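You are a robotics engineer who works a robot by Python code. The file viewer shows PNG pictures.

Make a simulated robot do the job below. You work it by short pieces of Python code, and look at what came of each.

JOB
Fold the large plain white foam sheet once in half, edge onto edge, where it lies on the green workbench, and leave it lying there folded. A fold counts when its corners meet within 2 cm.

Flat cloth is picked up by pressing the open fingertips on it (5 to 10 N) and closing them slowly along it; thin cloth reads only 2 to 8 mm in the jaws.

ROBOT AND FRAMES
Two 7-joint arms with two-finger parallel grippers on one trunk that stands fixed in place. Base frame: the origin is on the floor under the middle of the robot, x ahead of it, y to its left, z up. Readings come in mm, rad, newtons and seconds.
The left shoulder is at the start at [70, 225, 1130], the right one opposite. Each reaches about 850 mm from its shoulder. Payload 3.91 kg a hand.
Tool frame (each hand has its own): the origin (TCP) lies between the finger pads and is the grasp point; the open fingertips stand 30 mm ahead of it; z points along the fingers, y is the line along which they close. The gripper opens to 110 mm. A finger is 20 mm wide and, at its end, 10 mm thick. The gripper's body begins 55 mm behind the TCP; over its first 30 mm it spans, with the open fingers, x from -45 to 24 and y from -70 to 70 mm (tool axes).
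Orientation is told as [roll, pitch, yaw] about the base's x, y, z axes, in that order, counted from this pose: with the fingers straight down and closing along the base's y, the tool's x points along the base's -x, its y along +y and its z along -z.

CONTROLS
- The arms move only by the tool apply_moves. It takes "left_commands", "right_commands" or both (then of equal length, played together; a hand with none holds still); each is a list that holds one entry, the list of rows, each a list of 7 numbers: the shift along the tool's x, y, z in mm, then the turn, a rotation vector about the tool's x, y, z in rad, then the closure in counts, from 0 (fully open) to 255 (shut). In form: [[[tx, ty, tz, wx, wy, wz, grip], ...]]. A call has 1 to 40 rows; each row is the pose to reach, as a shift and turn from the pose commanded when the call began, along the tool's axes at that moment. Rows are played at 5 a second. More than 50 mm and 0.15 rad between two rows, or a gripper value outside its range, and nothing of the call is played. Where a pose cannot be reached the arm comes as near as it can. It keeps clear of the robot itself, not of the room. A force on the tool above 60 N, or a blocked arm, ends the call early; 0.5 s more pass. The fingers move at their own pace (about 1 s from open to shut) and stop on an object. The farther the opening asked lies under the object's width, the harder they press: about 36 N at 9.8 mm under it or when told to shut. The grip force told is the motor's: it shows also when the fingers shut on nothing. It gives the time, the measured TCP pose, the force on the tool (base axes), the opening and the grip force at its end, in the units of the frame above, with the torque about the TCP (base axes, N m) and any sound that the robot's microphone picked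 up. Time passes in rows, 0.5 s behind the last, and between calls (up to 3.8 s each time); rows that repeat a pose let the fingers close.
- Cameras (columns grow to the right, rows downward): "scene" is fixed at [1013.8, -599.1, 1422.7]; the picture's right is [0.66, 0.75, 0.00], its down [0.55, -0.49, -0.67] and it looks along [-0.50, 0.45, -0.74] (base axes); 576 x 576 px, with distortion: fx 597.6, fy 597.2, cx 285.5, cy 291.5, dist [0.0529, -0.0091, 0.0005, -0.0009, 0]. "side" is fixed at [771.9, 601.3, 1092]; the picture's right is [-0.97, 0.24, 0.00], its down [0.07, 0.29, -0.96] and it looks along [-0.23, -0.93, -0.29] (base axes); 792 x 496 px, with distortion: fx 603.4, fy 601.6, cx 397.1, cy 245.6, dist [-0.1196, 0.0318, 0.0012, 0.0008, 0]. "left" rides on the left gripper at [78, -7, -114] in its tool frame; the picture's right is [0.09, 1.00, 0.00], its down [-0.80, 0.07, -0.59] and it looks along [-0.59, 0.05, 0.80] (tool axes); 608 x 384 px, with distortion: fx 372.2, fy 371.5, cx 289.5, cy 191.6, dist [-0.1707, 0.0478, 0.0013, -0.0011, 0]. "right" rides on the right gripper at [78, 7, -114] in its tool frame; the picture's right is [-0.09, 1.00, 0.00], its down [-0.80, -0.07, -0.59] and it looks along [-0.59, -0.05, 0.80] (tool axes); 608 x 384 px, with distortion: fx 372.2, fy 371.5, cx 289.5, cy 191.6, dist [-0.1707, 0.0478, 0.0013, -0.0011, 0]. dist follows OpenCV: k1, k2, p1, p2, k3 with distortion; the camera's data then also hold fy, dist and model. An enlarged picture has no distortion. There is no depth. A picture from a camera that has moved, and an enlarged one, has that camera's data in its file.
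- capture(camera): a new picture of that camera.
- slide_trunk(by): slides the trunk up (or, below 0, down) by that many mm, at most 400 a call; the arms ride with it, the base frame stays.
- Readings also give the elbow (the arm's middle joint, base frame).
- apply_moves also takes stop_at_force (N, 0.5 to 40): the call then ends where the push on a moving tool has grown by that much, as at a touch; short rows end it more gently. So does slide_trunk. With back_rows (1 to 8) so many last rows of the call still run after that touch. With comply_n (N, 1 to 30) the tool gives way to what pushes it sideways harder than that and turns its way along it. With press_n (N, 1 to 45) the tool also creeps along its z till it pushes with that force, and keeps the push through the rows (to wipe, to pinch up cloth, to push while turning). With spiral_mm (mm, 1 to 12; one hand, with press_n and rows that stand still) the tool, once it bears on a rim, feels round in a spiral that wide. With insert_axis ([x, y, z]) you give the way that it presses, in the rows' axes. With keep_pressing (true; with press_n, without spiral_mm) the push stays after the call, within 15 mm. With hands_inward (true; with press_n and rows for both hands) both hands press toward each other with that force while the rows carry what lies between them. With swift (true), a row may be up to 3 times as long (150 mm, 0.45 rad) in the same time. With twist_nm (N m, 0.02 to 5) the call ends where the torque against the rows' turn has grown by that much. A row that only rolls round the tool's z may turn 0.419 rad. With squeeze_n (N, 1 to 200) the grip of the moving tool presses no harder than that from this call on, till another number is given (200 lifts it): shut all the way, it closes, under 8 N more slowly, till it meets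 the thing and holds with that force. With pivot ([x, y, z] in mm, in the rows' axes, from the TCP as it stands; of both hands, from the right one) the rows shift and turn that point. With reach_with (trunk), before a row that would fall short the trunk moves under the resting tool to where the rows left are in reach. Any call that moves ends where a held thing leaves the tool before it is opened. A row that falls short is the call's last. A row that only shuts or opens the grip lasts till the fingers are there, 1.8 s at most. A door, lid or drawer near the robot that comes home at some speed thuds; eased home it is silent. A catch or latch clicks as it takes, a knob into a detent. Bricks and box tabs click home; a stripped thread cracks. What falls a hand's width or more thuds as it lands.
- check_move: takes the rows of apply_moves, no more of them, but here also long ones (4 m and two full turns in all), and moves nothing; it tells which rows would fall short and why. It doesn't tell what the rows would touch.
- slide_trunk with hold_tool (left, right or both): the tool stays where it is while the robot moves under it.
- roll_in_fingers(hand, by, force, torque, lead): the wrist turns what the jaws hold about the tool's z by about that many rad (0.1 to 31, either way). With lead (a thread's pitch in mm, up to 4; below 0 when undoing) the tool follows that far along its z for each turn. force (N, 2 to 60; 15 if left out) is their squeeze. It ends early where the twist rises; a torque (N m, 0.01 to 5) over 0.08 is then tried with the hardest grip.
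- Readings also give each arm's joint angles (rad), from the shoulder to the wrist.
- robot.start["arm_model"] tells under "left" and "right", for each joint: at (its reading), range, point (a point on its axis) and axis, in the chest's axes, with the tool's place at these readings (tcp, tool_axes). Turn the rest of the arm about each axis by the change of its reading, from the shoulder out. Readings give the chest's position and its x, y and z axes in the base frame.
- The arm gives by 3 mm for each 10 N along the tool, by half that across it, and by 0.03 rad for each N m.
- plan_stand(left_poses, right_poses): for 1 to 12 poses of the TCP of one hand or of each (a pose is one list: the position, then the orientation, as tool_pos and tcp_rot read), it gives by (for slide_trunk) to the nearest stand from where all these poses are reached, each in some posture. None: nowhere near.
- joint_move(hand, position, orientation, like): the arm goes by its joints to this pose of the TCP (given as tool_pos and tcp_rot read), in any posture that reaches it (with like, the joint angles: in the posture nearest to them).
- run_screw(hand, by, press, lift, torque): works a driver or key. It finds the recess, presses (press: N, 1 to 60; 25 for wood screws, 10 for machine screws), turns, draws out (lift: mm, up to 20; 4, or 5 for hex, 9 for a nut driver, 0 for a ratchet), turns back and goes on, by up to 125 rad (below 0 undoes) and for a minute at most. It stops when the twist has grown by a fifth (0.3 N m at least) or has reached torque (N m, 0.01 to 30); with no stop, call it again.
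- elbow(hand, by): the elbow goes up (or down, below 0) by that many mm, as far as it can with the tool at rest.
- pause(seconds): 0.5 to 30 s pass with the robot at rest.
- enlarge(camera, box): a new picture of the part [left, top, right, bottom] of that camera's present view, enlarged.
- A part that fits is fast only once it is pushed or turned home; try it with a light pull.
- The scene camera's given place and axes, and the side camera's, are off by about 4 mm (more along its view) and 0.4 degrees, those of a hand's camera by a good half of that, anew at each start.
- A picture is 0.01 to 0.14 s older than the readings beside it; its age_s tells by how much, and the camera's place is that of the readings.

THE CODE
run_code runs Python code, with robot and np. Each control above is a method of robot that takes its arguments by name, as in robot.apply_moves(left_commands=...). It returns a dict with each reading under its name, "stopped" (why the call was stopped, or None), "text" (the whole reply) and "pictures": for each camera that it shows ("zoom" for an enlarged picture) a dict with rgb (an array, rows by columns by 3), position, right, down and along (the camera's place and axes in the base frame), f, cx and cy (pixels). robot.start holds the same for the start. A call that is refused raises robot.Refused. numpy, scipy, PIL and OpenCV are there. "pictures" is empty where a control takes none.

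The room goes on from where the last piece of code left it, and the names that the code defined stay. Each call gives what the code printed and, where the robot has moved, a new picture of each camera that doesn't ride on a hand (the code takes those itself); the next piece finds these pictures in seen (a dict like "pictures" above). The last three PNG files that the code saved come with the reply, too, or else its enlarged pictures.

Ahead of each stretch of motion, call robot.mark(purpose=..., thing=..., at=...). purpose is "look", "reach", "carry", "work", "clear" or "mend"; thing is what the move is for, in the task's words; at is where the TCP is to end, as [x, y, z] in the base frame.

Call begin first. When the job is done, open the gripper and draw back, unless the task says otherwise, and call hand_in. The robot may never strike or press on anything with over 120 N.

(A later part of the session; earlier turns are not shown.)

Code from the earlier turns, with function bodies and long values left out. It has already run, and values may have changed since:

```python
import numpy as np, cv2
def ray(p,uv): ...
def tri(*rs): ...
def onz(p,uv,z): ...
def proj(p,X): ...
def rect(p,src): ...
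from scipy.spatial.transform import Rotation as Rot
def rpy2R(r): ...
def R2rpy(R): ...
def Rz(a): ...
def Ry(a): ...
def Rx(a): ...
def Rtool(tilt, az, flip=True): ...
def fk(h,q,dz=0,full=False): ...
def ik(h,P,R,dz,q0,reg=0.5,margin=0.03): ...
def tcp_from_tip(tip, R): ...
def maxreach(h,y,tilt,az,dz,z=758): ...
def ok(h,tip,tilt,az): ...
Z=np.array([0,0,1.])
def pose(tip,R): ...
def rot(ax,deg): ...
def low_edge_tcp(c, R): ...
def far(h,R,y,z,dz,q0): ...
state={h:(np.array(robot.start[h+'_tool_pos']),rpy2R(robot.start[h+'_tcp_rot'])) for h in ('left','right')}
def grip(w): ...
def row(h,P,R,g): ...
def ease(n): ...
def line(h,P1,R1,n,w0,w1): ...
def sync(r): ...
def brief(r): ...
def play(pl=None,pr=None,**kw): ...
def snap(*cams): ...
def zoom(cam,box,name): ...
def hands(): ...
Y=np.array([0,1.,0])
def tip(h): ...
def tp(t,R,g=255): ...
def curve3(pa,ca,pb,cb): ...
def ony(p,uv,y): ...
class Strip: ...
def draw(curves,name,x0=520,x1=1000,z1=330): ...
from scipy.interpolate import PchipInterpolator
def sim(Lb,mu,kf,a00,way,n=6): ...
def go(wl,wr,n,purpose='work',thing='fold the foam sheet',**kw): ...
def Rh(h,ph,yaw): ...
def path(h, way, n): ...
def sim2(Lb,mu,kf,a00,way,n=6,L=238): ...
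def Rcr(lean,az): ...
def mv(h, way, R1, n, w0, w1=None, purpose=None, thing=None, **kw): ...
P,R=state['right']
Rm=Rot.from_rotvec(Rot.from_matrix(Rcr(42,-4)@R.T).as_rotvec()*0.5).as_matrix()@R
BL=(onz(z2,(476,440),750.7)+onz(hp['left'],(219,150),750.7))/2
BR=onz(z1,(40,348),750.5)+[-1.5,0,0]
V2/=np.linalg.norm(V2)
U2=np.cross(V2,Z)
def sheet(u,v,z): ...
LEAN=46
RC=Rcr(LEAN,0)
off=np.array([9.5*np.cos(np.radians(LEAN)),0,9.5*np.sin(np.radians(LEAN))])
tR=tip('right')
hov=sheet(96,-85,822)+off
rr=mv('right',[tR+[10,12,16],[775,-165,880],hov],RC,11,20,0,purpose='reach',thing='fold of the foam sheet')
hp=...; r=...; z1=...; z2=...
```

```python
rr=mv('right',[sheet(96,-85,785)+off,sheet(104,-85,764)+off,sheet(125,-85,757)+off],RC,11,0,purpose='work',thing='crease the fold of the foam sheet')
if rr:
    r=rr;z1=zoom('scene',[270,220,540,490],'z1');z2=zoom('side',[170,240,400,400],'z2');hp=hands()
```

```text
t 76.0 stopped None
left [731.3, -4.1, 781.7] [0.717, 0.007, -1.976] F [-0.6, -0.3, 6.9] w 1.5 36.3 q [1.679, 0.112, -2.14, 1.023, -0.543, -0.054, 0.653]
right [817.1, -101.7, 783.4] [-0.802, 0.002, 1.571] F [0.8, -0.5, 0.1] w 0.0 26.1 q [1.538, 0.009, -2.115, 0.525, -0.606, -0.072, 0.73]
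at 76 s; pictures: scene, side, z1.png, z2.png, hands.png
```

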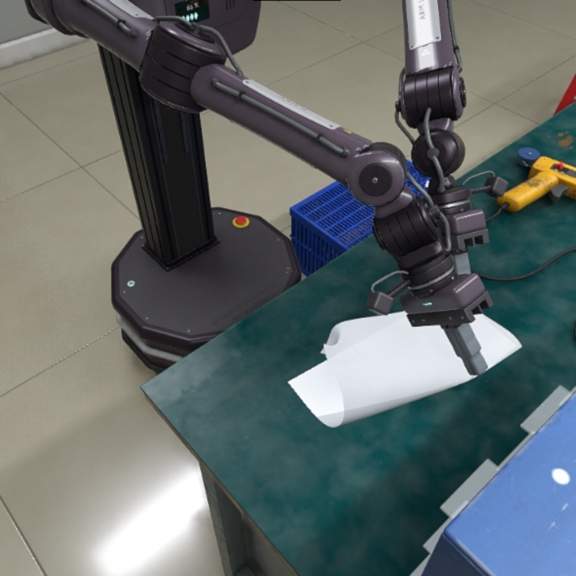

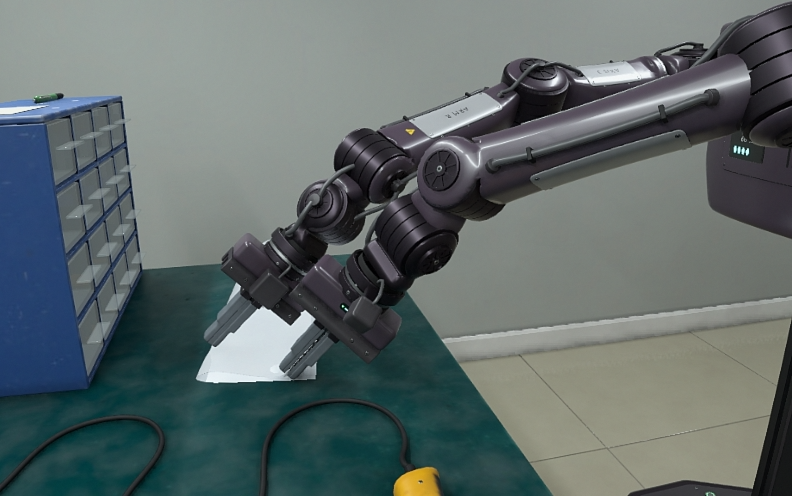

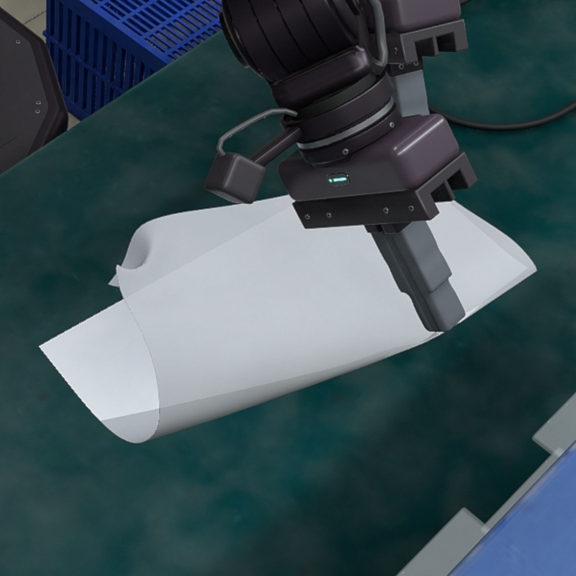

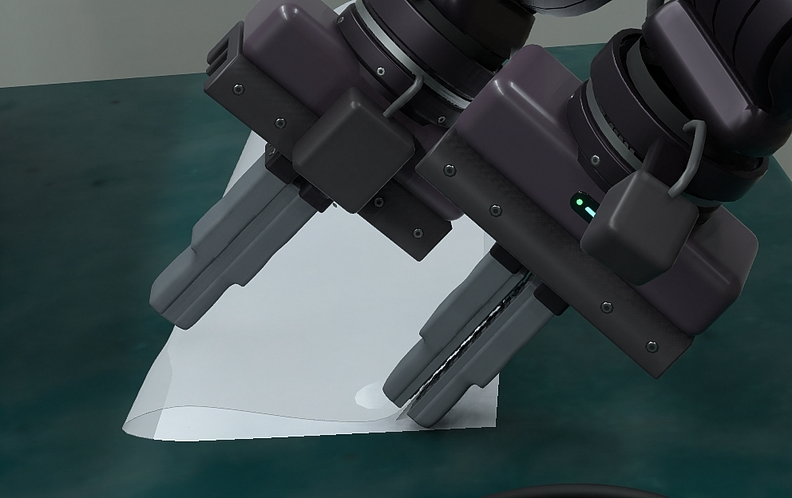

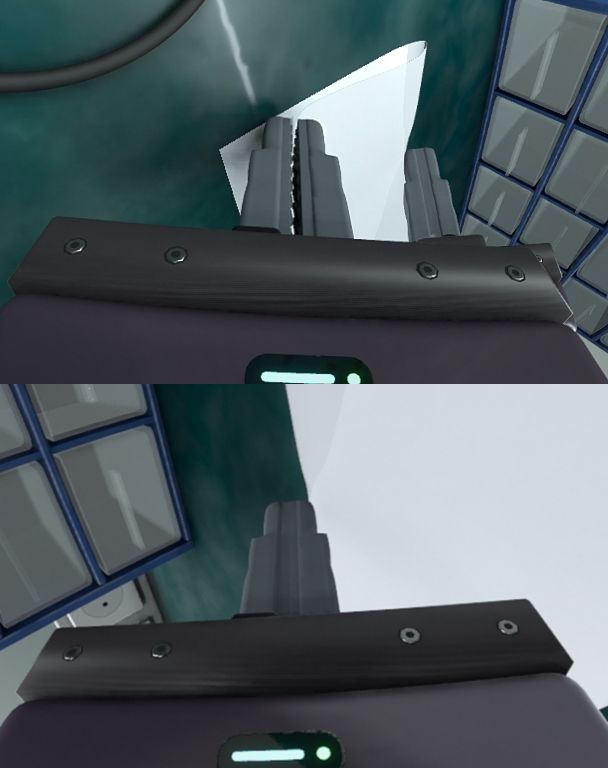

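```python
sync(r)
zr=zoom('right',[230,60,400,200],'zr');z3=zoom('scene',[440,330,530,400],'z3');zl=zoom('left',[350,30,480,250],'zl')
def uv(p): return [round(float((p-BL)@U2),1),round(float((p-BL)@V2),1),round(float(p[2]),1)]
print('tip',uv(tip('right')))
print([uv(onz(hp['right'],u,755)) for u in ((286,0),(296,60),(307,112))])
print([uv(onz(hp['left'],u,755)) for u in ((426,43),(418,100),(408,150),(403,200),(408,238))])
print([uv(onz(z1,u,755)) for u in ((537,269),(490,301),(445,334),(400,353),(300,388))])
```

```text
tip [132.3, -83.5, 762.5]
[[142.1, -139.7, 755.0], [136.3, -116.8, 755.0], [129.3, -95.5, 755.0]]
[[140.9, -4.9, 755.0], [139.2, -43.7, 755.0], [134.4, -83.3, 755.0], [137.2, -138.9, 755.0], [157.7, -212.4, 755.0]]
[[134.3, 1.2, 755.0], [134.9, -43.5, 755.0], [136.8, -86.0, 755.0], [131.2, -119.4, 755.0], [115.5, -187.6, 755.0]]
at 76 s; pictures: zr.png, z3.png, zl.png
```

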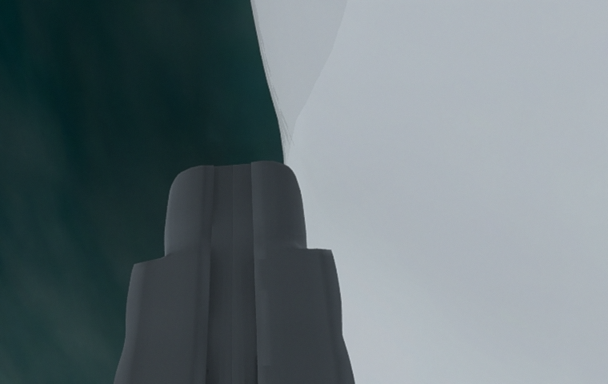

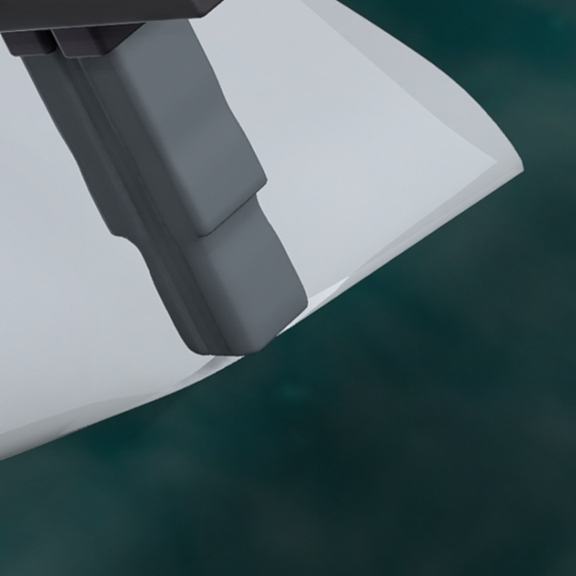

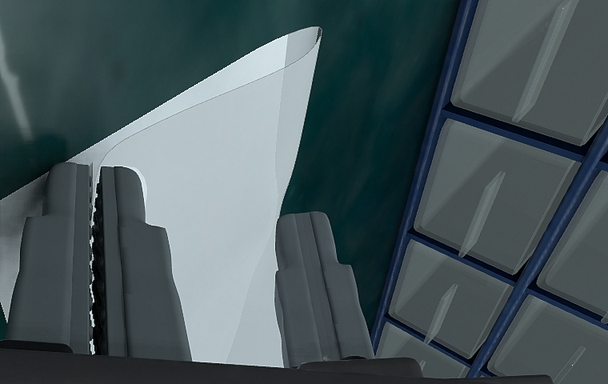

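```python
P,R=state['right'];DOWN=[float(x) for x in R.T@[0,0,-1]]
robot.mark(purpose='work',thing='crease the fold of the foam sheet',at=[float(x) for x in P+[0,0,-3]])
r=play(None,[(P+[-1,0,dz],R,255) for dz in (-1.5,-1.5,-1.5)],press_n=6,insert_axis=DOWN);sync(r)
print(uv(tip('right')),[l for l in r['text'].split('\n') if 'press' in l or 'mean' in l])
z1=zoom('scene',[270,220,540,490],'z1');z2=zoom('side',[170,240,400,400],'z2')
```

```text
t 77.1 stopped None
left [731.2, -4.1, 781.7] [0.716, 0.006, -1.977] F [1.6, -0.3, 5.7] w 1.5 35.9 q [1.676, 0.11, -2.14, 1.018, -0.541, -0.052, 0.653]
right [816.8, -102.1, 778.7] [-0.805, -0.001, 1.569] F [-2.5, -0.7, 5.9] w 0.0 25.5 q [1.522, 0.007, -2.115, 0.517, -0.592, -0.077, 0.724]
[132.1, -84.0, 757.9] ['left_mean force: [0.11, 0.31, 6.36]', 'left_still pressing with: 7', 'right_mean force: [-0.65, -0.11, 3.33]']
at 77 s; pictures: scene, side, z1.png, z2.png
```

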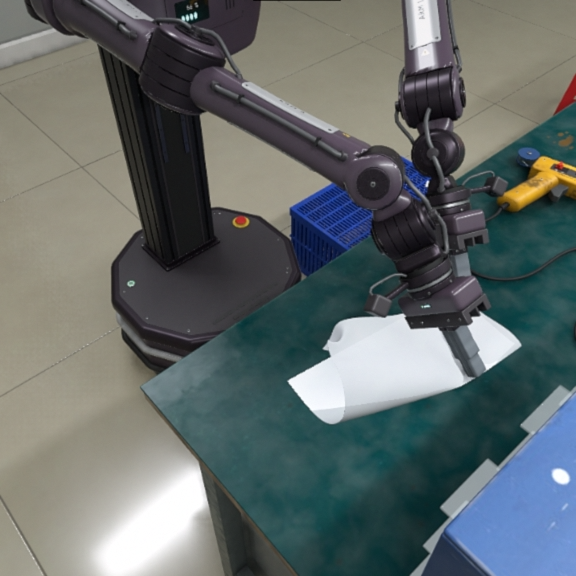

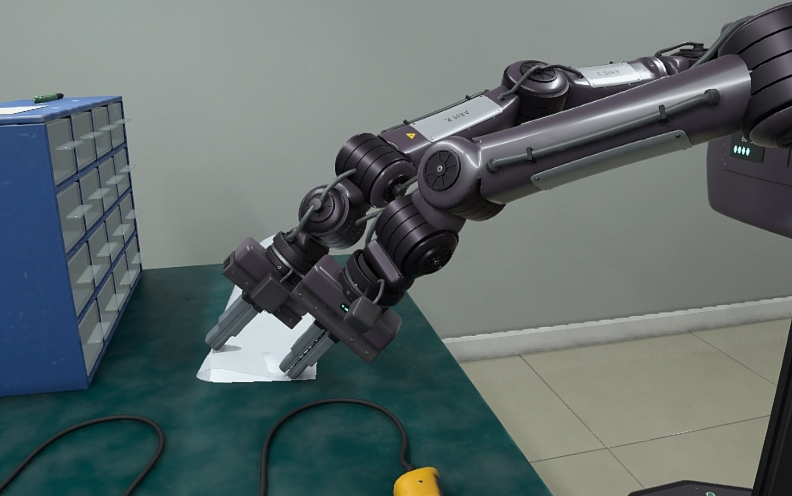

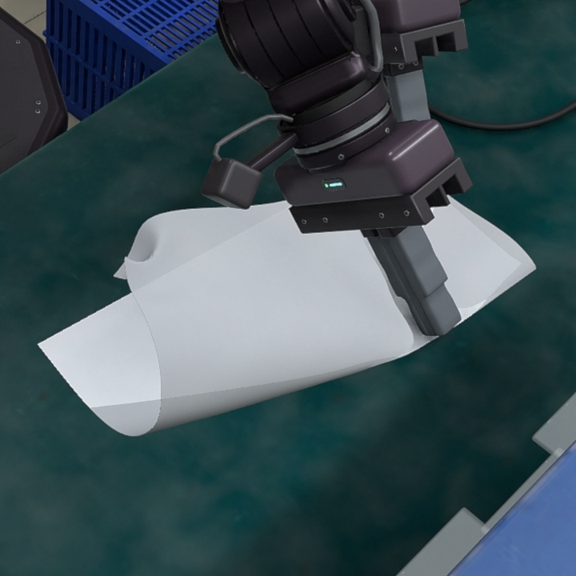

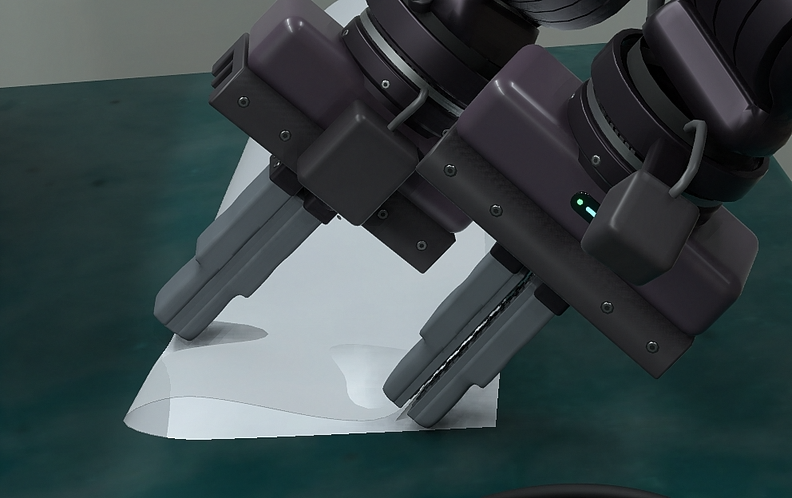

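```python
def dab(v0,v1,az=None,u1=124):
    global r,RC
    R1=RC if az is None else Rcr(LEAN,az)
    way=[sheet(123,v0-2,761)+off,sheet(114,(v0+v1)/2,764)+off,sheet(116,v1+3,762)+off,sheet(u1,v1,758)+off]
    r1=mv('right',way,R1,7,0,purpose='work',thing='crease the fold of the foam sheet')
    if r1 is None or r1['stopped']: return False
    RC=R1;sync(r1);print('hover',uv(tip('right')))
    P,R=state['right'];dz=759.5-tip('right')[2]
    r=play(None,[(P+[0,0,dz],R,255)]*3,press_n=6,insert_axis=[float(x) for x in R.T@[0,0,-1]]);sync(r)
    print('pressed',uv(tip('right')));return r['stopped'] is None
dab(-85,-130,az=-3)
z1=zoom('scene',[270,220,540,490],'z1');z2=zoom('side',[170,240,400,400],'z2');hp=hands()
```

```text
t 79.6 stopped None
left [731.3, -4.2, 781.7] [0.717, 0.005, -1.979] F [-0.7, 1.2, 6.4] w 1.5 35.9 q [1.679, 0.112, -2.14, 1.023, -0.543, -0.054, 0.653]
right [809.0, -145.8, 780.4] [-0.802, 0.001, 1.519] F [0.6, -0.7, -1.2] w 0.0 26.0 q [1.564, 0.148, -2.091, 0.689, -0.604, -0.152, 0.744]
hover [130.2, -129.4, 759.5]
t 80.6 stopped None
left [731.2, -4.1, 781.7] [0.717, 0.006, -1.977] F [0.7, 0.1, 7.0] w 1.5 36.4 q [1.676, 0.11, -2.14, 1.018, -0.541, -0.052, 0.653]
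right [810.0, -145.4, 778.4] [-0.799, 0.0, 1.517] F [-2.7, -0.7, 6.2] w 0.0 25.1 q [1.553, 0.134, -2.087, 0.658, -0.604, -0.14, 0.737]
pressed [131.0, -128.9, 757.5]
at 81 s; pictures: scene, side, z1.png, z2.png, hands.png
```

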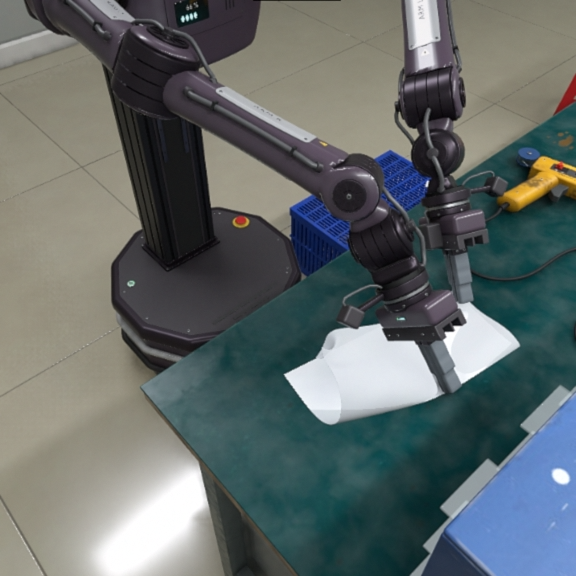

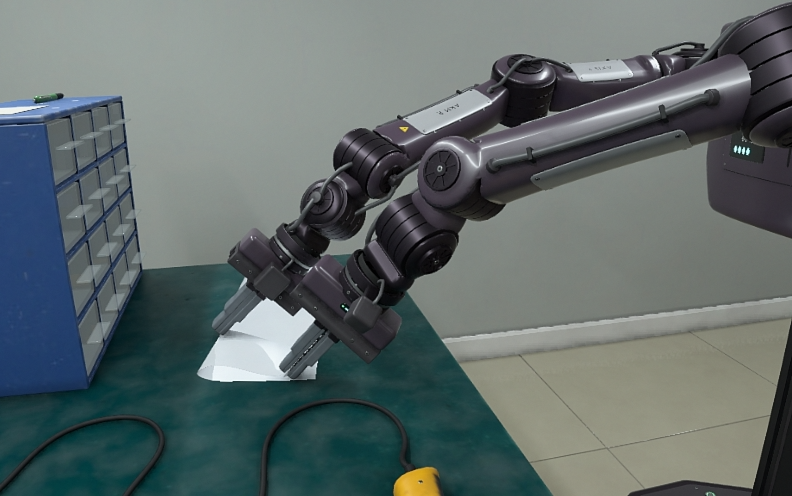

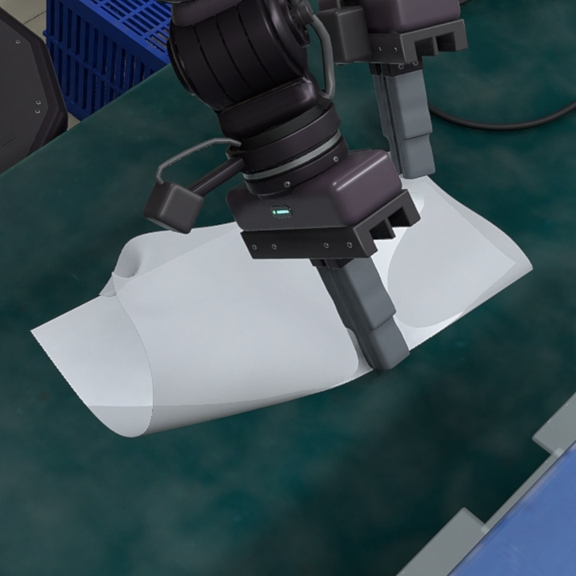

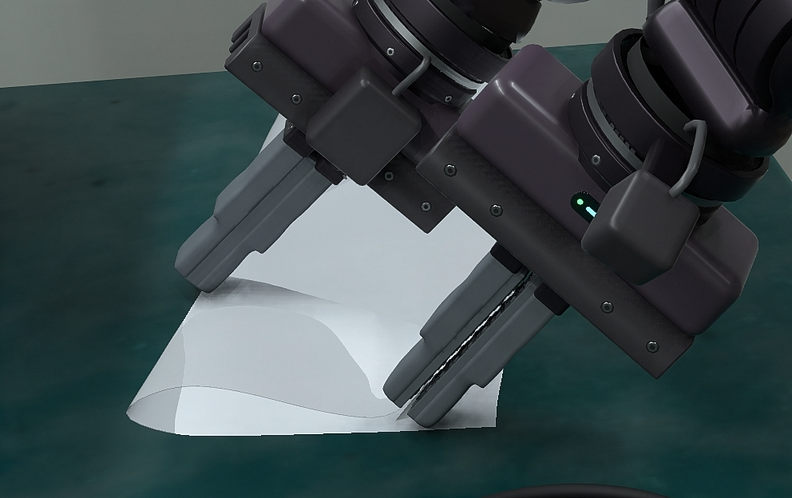

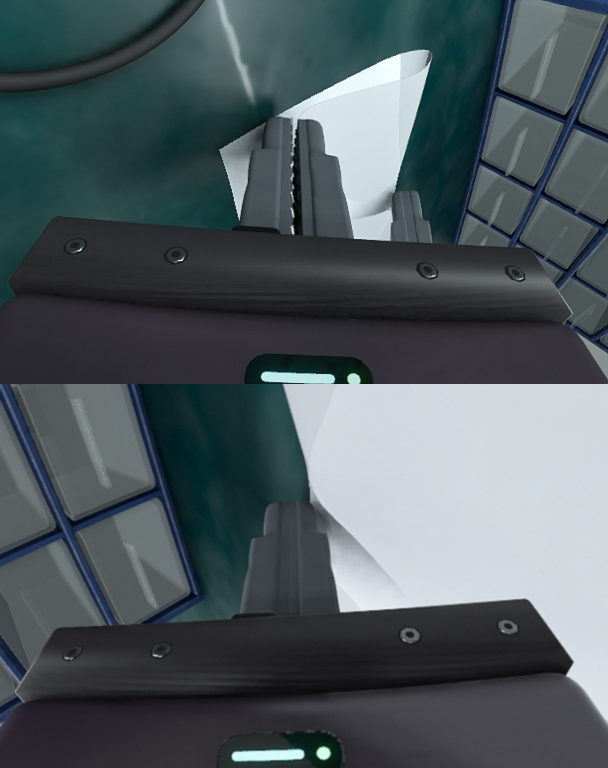

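```python
print('BR',onz(z1,(30,331),750.5),'BL',onz(z2,(496,427),750.7))
print('fold',[uv(onz(z1,u,753)) for u in ((533,267),(465,314),(410,352),(357,378))])
print('fold r',[uv(onz(hp['right'],u,753)) for u in ((305,75),(310,110))])
print('fold left end',uv(tri(ray(z1,(533,267)),ray(z2,(127,414)),ray(hp['left'],(431,52)))[0]))
print('left edge',uv(onz(z2,(190,436),750.7)),uv(onz(z2,(496,427),750.7)))
print('right edge',uv(onz(z1,(30,331),750.5)),uv(onz(z1,(87,405),750.5)),'bottom edge',uv(onz(z1,(98,297),750.5)))
z3=zoom('scene',[400,330,530,420],'z3');zr=zoom('right',[230,40,420,220],'zr')
```

```text
BR [ 666.85 -295.55  750.5 ] BL [718.51  -1.8  750.7 ]
fold [[131.0, 2.0, 753.0], [132.4, -62.8, 753.0], [133.4, -112.5, 753.0], [128.9, -152.9, 753.0]]
fold r [[125.5, -159.1, 753.0], [123.0, -144.7, 753.0]]
fold left end [133.3, -5.7, 762.0]
left edge [110.7, -5.8, 750.7] [0.0, -0.3, 750.7]
right edge [-12.6, -298.3, 750.5] [51.1, -299.6, 750.5] bottom edge [-10.0, -247.3, 750.5]
at 81 s; pictures: z3.png, zr.png
```

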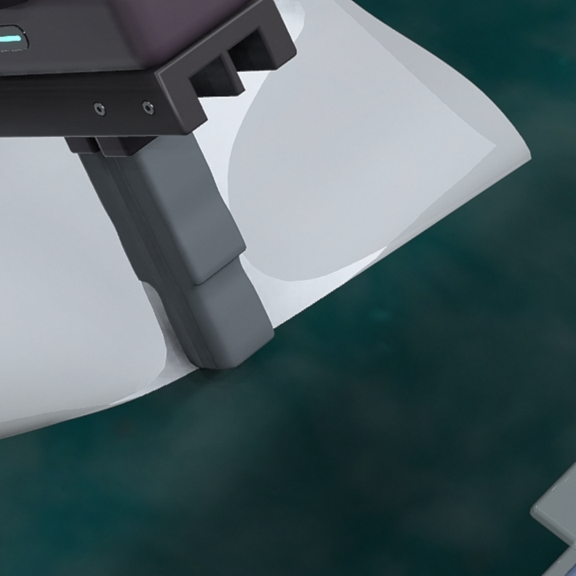

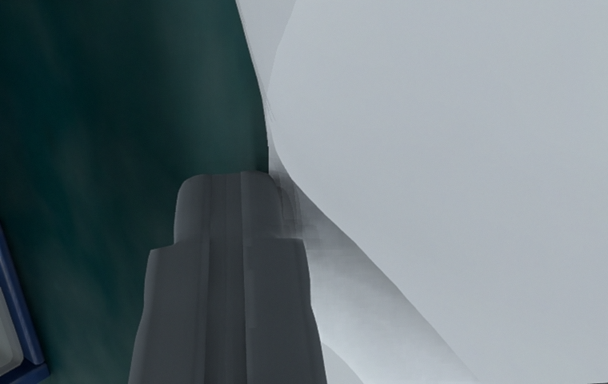

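```python
def frame(br):
    global BR,U2,V2
    BR=np.array(br,float);V2=(BL-BR)*[1,1,0];V2/=np.linalg.norm(V2);U2=np.cross(V2,Z)
frame([665.8,-296,750.5])
def dab(v1,az=None,u1=122,zoff=5):
    global r,RC
    R1=RC if az is None else Rcr(LEAN,az)
    t0=tip('right');v0=uv(t0)[1];o=off+[0,0,zoff]
    way=[t0+[-1,-1,8+zoff],sheet(108,v0+(v1-v0)*0.6,767)+o,sheet(109,v1+3,761)+o,sheet(u1,v1,756)+o]
    r1=mv('right',way,R1,8,0,purpose='work',thing='crease the fold of the foam sheet')
    if r1 is None or r1['stopped']: return False
    RC=R1;sync(r1);print('hover',uv(tip('right')))
    P,R=state['right'];dz=759.5-tip('right')[2]
    r=play(None,[(P+[0,0,dz],R,255)]*3,press_n=6,insert_axis=[float(x) for x in R.T@[0,0,-1]]);sync(r)
    print('pressed',uv(tip('right')));return r['stopped'] is None
dab(-181,az=-6)
z1=zoom('scene',[270,220,540,490],'z1');z2=zoom('side',[170,240,400,400],'z2');hp=hands()
```

```text
t 82.6 stopped None
left [731.3, -4.2, 781.7] [0.715, 0.006, -1.978] F [-0.7, 0.8, 7.5] w 1.5 35.8 q [1.679, 0.112, -2.14, 1.023, -0.543, -0.054, 0.653]
right [790.9, -199.5, 784.8] [-0.801, -0.002, 1.473] F [0.4, -0.1, 0.4] w 0.0 25.3 q [1.611, 0.333, -2.068, 0.906, -0.609, -0.234, 0.75]
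hover [127.6, -180.4, 763.9]
t 83.6 stopped None
left [731.2, -4.1, 781.7] [0.717, 0.005, -1.978] F [0.1, -0.4, 6.4] w 1.5 36.4 q [1.676, 0.11, -2.14, 1.018, -0.543, -0.052, 0.653]
right [791.4, -199.4, 779.1] [-0.808, 0.003, 1.463] F [-0.2, -0.9, 7.5] w 0.0 25.2 q [1.593, 0.323, -2.068, 0.887, -0.602, -0.246, 0.752]
pressed [128.3, -180.5, 758.4]
at 84 s; pictures: scene, side, z1.png, z2.png, hands.png
```

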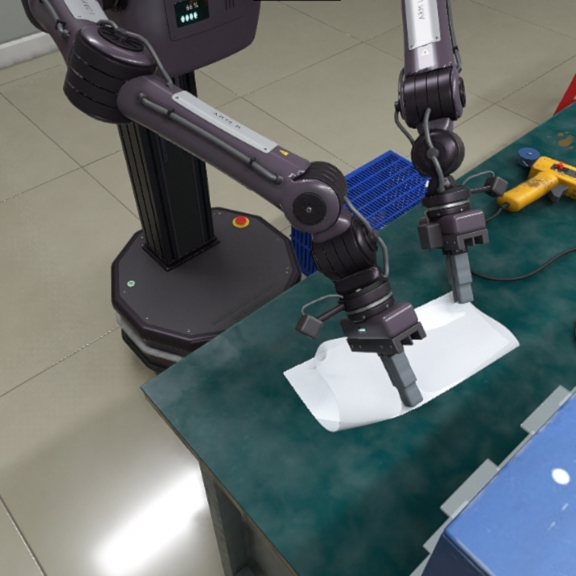

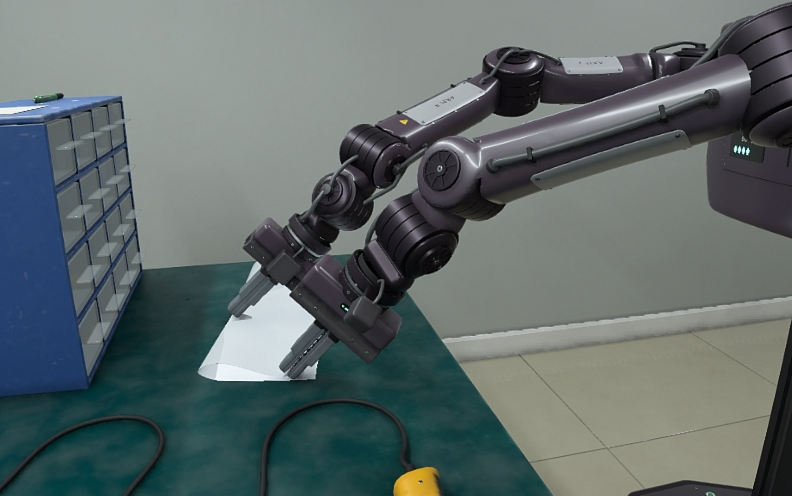

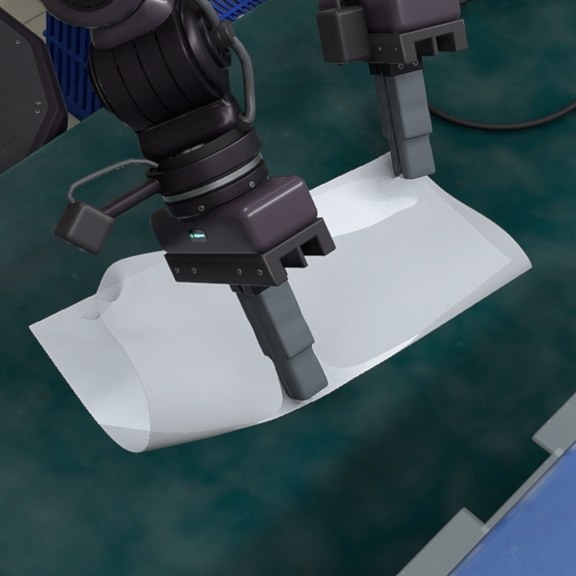

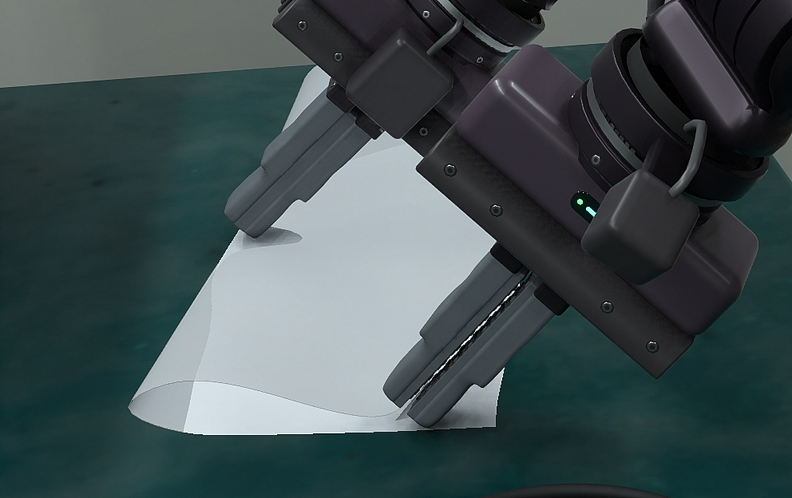

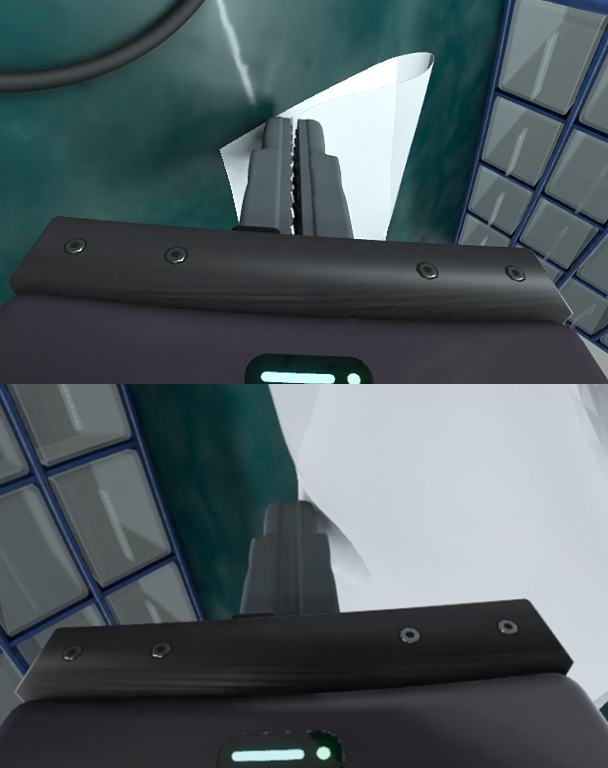

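```python
br=onz(z1,(27.5,327),750.5);print('BR',br)
print('fold',[uv(onz(z1,u,753)) for u in ((532,267),(415,340),(335,388),(278,417))],[uv(onz(hp['right'],u,753)) for u in ((296,85),(299,114))])
frame((br+[-1,-0.5,0]+BR)/2)
dab(-232,az=-9)
z1=zoom('scene',[270,220,540,490],'z1');z2=zoom('side',[170,240,400,400],'z2');hp=hands()
```

```text
BR [ 663.52 -294.73  750.5 ]
fold [[130.4, 7.4, 753.0], [133.3, -97.5, 753.0], [134.2, -163.0, 753.0], [131.9, -205.1, 753.0]] [[128.0, -204.1, 753.0], [126.8, -191.2, 753.0]]
t 85.5 stopped None
left [731.5, -4.2, 781.7] [0.715, 0.003, -1.979] F [-1.4, 0.8, 8.0] w 1.5 36.3 q [1.677, 0.112, -2.138, 1.019, -0.543, -0.051, 0.649]
right [780.5, -248.2, 784.5] [-0.796, -0.003, 1.418] F [-0.2, 0.5, 0.6] w 0.0 25.6 q [1.616, 0.445, -2.053, 0.972, -0.613, -0.258, 0.737]
hover [127.2, -230.6, 763.5]
t 86.4 stopped None
left [731.3, -4.1, 781.7] [0.714, 0.004, -1.977] F [0.2, -0.7, 5.4] w 1.5 35.9 q [1.674, 0.11, -2.138, 1.016, -0.543, -0.049, 0.649]
right [781.2, -247.9, 778.5] [-0.803, -0.005, 1.416] F [-2.1, -0.4, 8.6] w 0.0 25.4 q [1.602, 0.442, -2.053, 0.963, -0.595, -0.265, 0.733]
pressed [128.0, -230.2, 757.7]
at 86 s; pictures: scene, side, z1.png, z2.png, hands.png
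```

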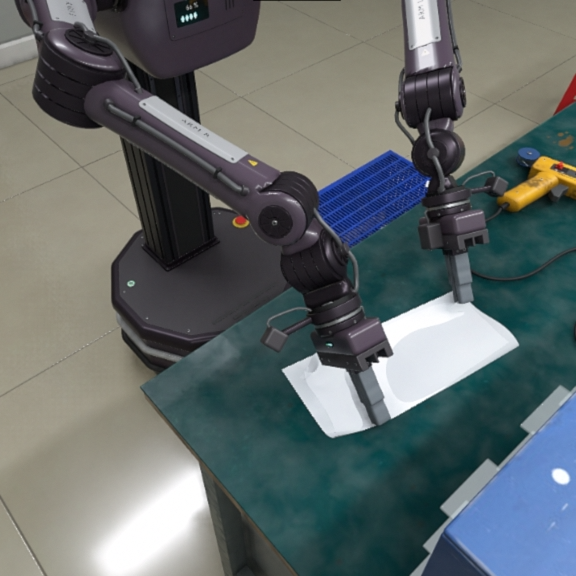

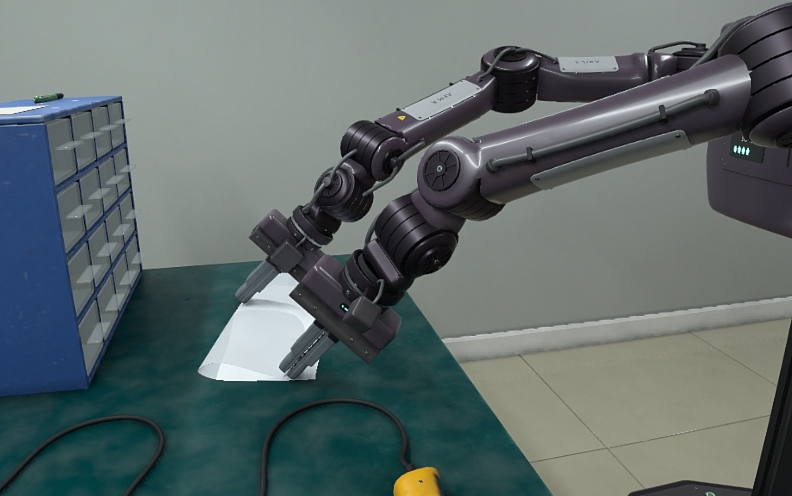

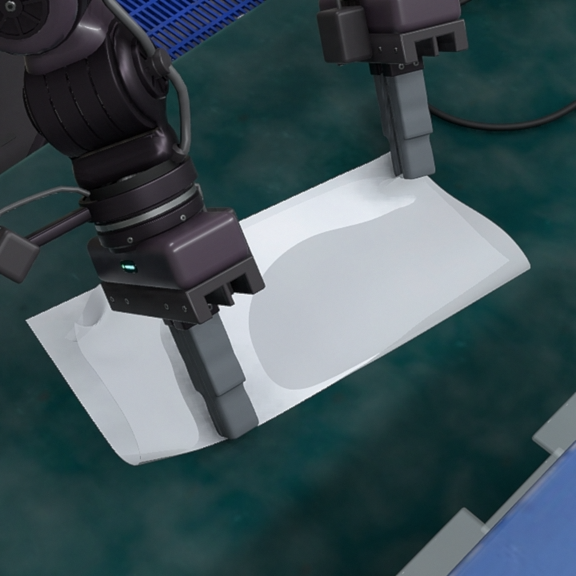

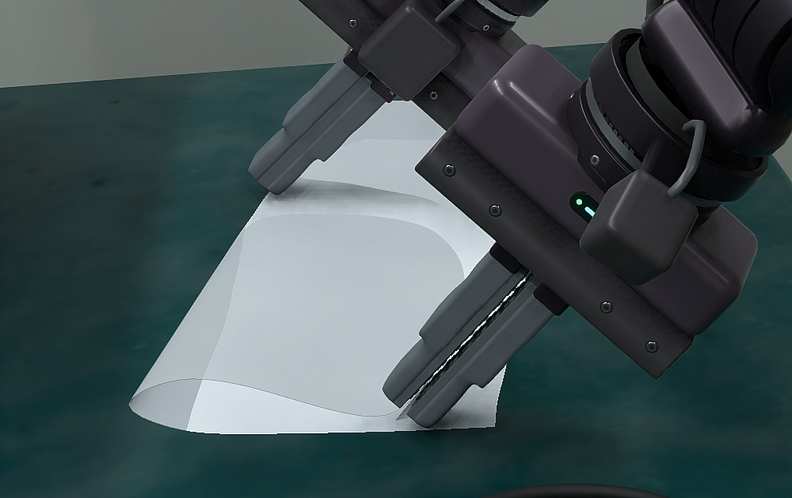

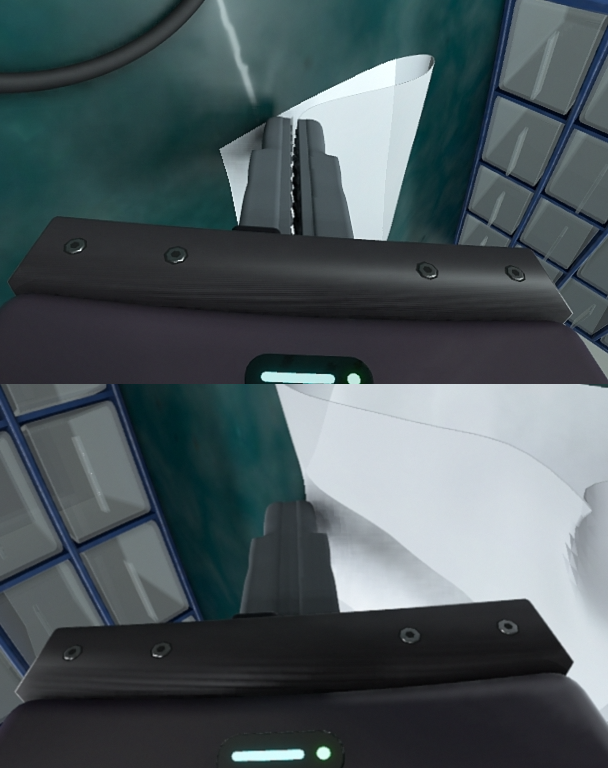

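```python
br=onz(z1,(25,320),750.5);print('BR',br)
print('fold',[uv(onz(z1,u,753)) for u in ((530,268),(380,358),(258,424),(225,440),(135,465))],[uv(onz(hp['right'],u,753)) for u in ((277,3),(305,100))])
frame(br+[-1,-0.5,0])
dab(-283,az=-11,u1=123)
z1=zoom('scene',[270,220,540,490],'z1');z2=zoom('side',[170,240,400,400],'z2');hp=hands()
```

```text
BR [ 658.45 -292.38  750.5 ]
fold [[130.3, 6.4, 753.0], [132.8, -124.4, 753.0], [130.7, -217.5, 753.0], [129.2, -240.7, 753.0], [115.4, -295.2, 753.0]] [[133.0, -286.6, 753.0], [121.1, -249.8, 753.0]]
t 88.4 stopped None
left [731.5, -4.2, 781.7] [0.713, 0.003, -1.979] F [-1.2, 0.0, 7.8] w 1.5 35.8 q [1.674, 0.112, -2.138, 1.018, -0.543, -0.051, 0.648]
right [767.1, -299.3, 783.5] [-0.792, 0.0, 1.38] F [0.1, 0.5, 0.9] w 0.0 25.7 q [1.639, 0.565, -2.073, 1.056, -0.595, -0.269, 0.721]
hover [130.0, -281.1, 762.4]
t 89.4 stopped None
left [731.3, -4.3, 781.7] [0.715, 0.004, -1.978] F [0.2, 0.9, 7.2] w 1.5 36.0 q [1.672, 0.11, -2.138, 1.014, -0.541, -0.052, 0.648]
right [766.1, -300.2, 780.5] [-0.802, 0.001, 1.376] F [-1.4, -1.3, 6.1] w 0.0 25.0 q [1.625, 0.562, -2.072, 1.049, -0.578, -0.279, 0.717]
pressed [129.4, -282.3, 759.6]
at 89 s; pictures: scene, side, z1.png, z2.png, hands.png
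```

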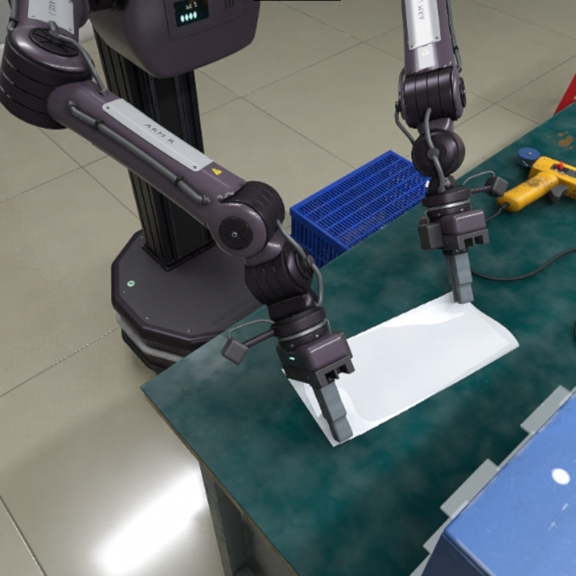

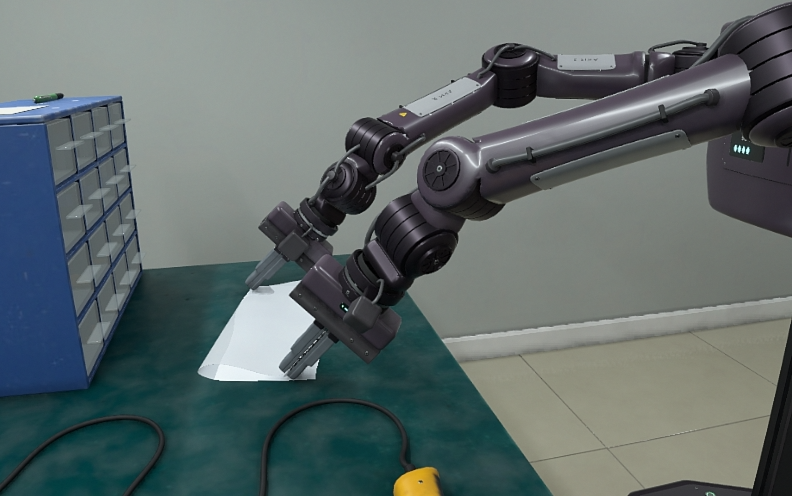

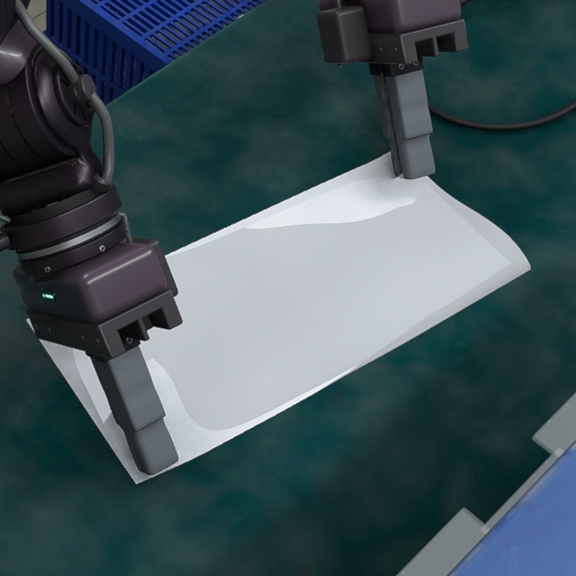

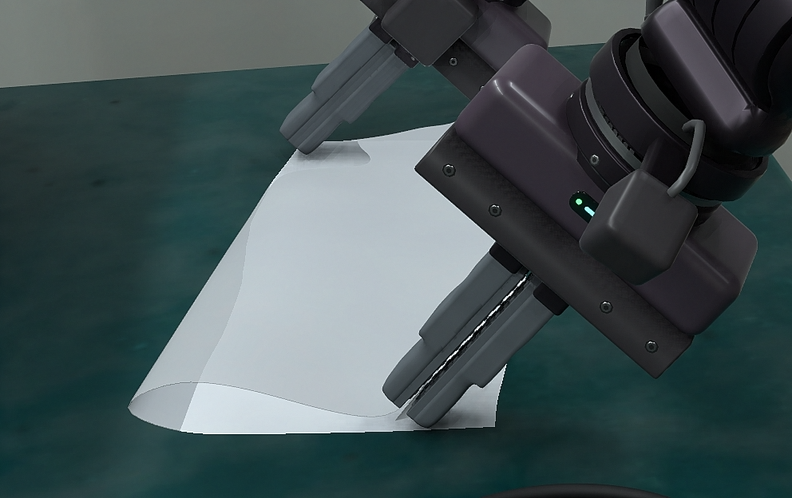

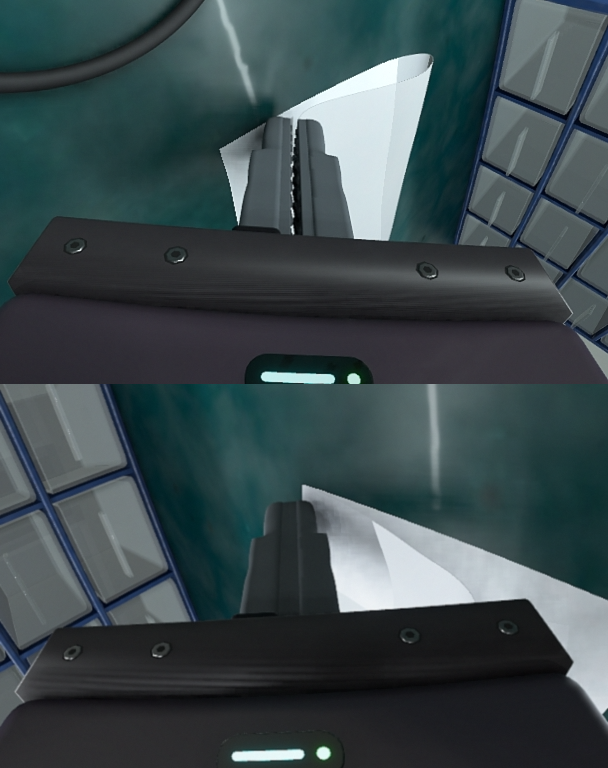

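```python
tR=tip('right')
rr=mv('right',[tR+[-2,-3,25],tR+[-45,-40,75],[690,-365,850]],Rcr(25,-11),10,0,purpose='clear',thing='foam sheet')
if rr:
    r=rr;sync(r);z1=zoom('scene',[270,270,530,470],'z1');z2=zoom('side',[170,240,400,400],'z2');hp=hands()
```

```text
t 92.2 stopped None
left [731.6, -4.3, 781.7] [0.713, 0.006, -1.977] F [-1.9, 1.5, 6.7] w 1.5 36.1 q [1.674, 0.112, -2.136, 1.016, -0.543, -0.051, 0.648]
right [679.2, -361.6, 871.9] [-0.432, -0.001, 1.381] F [0.3, 0.2, 0.5] w 0.0 25.6 q [1.913, 0.752, -2.032, 1.182, -1.096, 0.061, 0.648]
at 92 s; pictures: scene, side, z1.png, z2.png, hands.png
```

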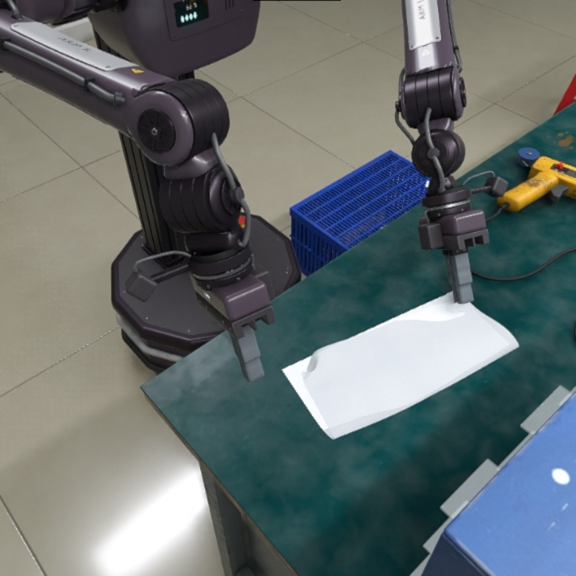

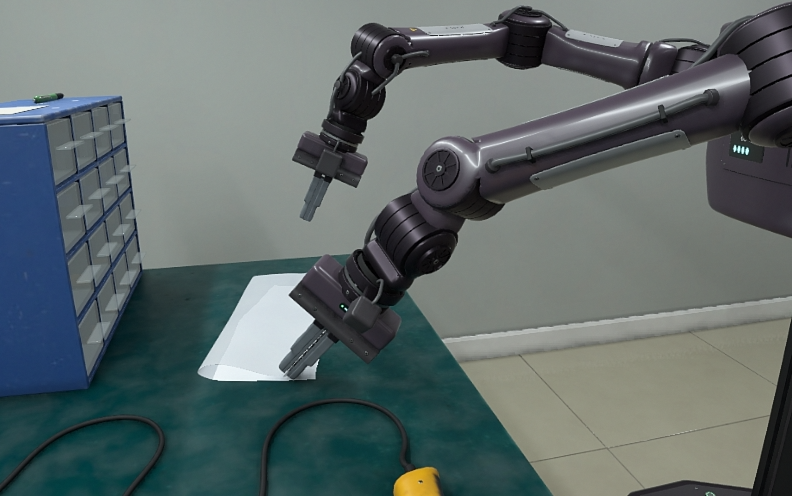

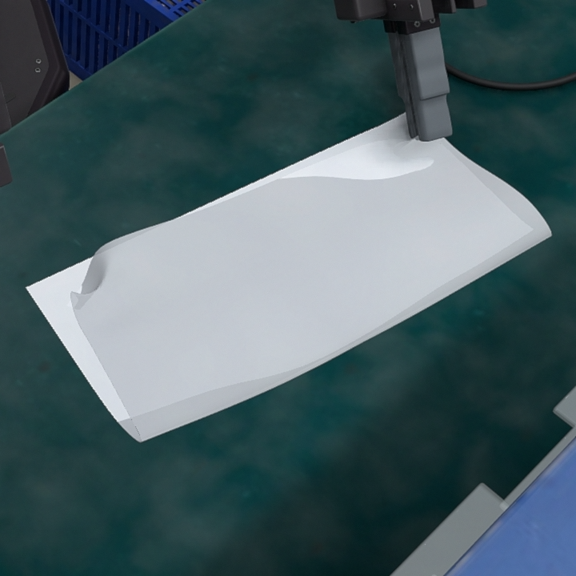

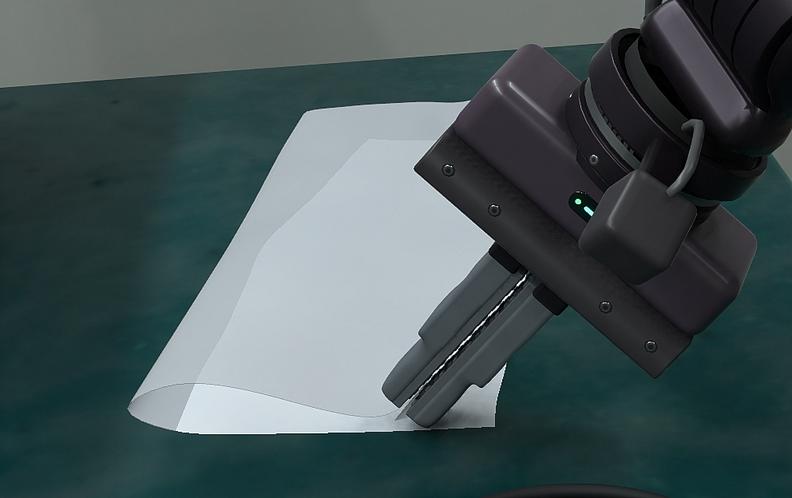

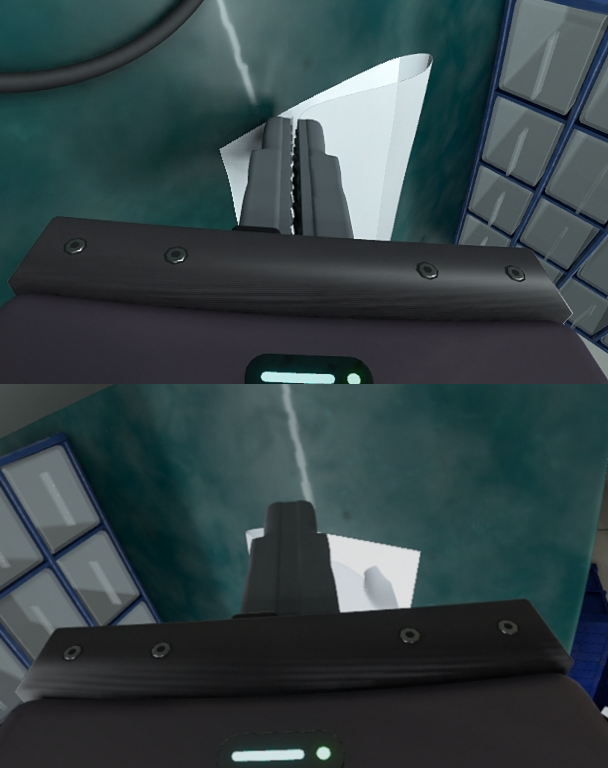

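```python
z3=zoom('scene',[275,335,355,415],'z3');zr=zoom('right',[310,135,440,230],'zr');z4=zoom('side',[230,260,310,310],'z4')
```

```text
at 92 s; pictures: z3.png, zr.png, z4.png
```

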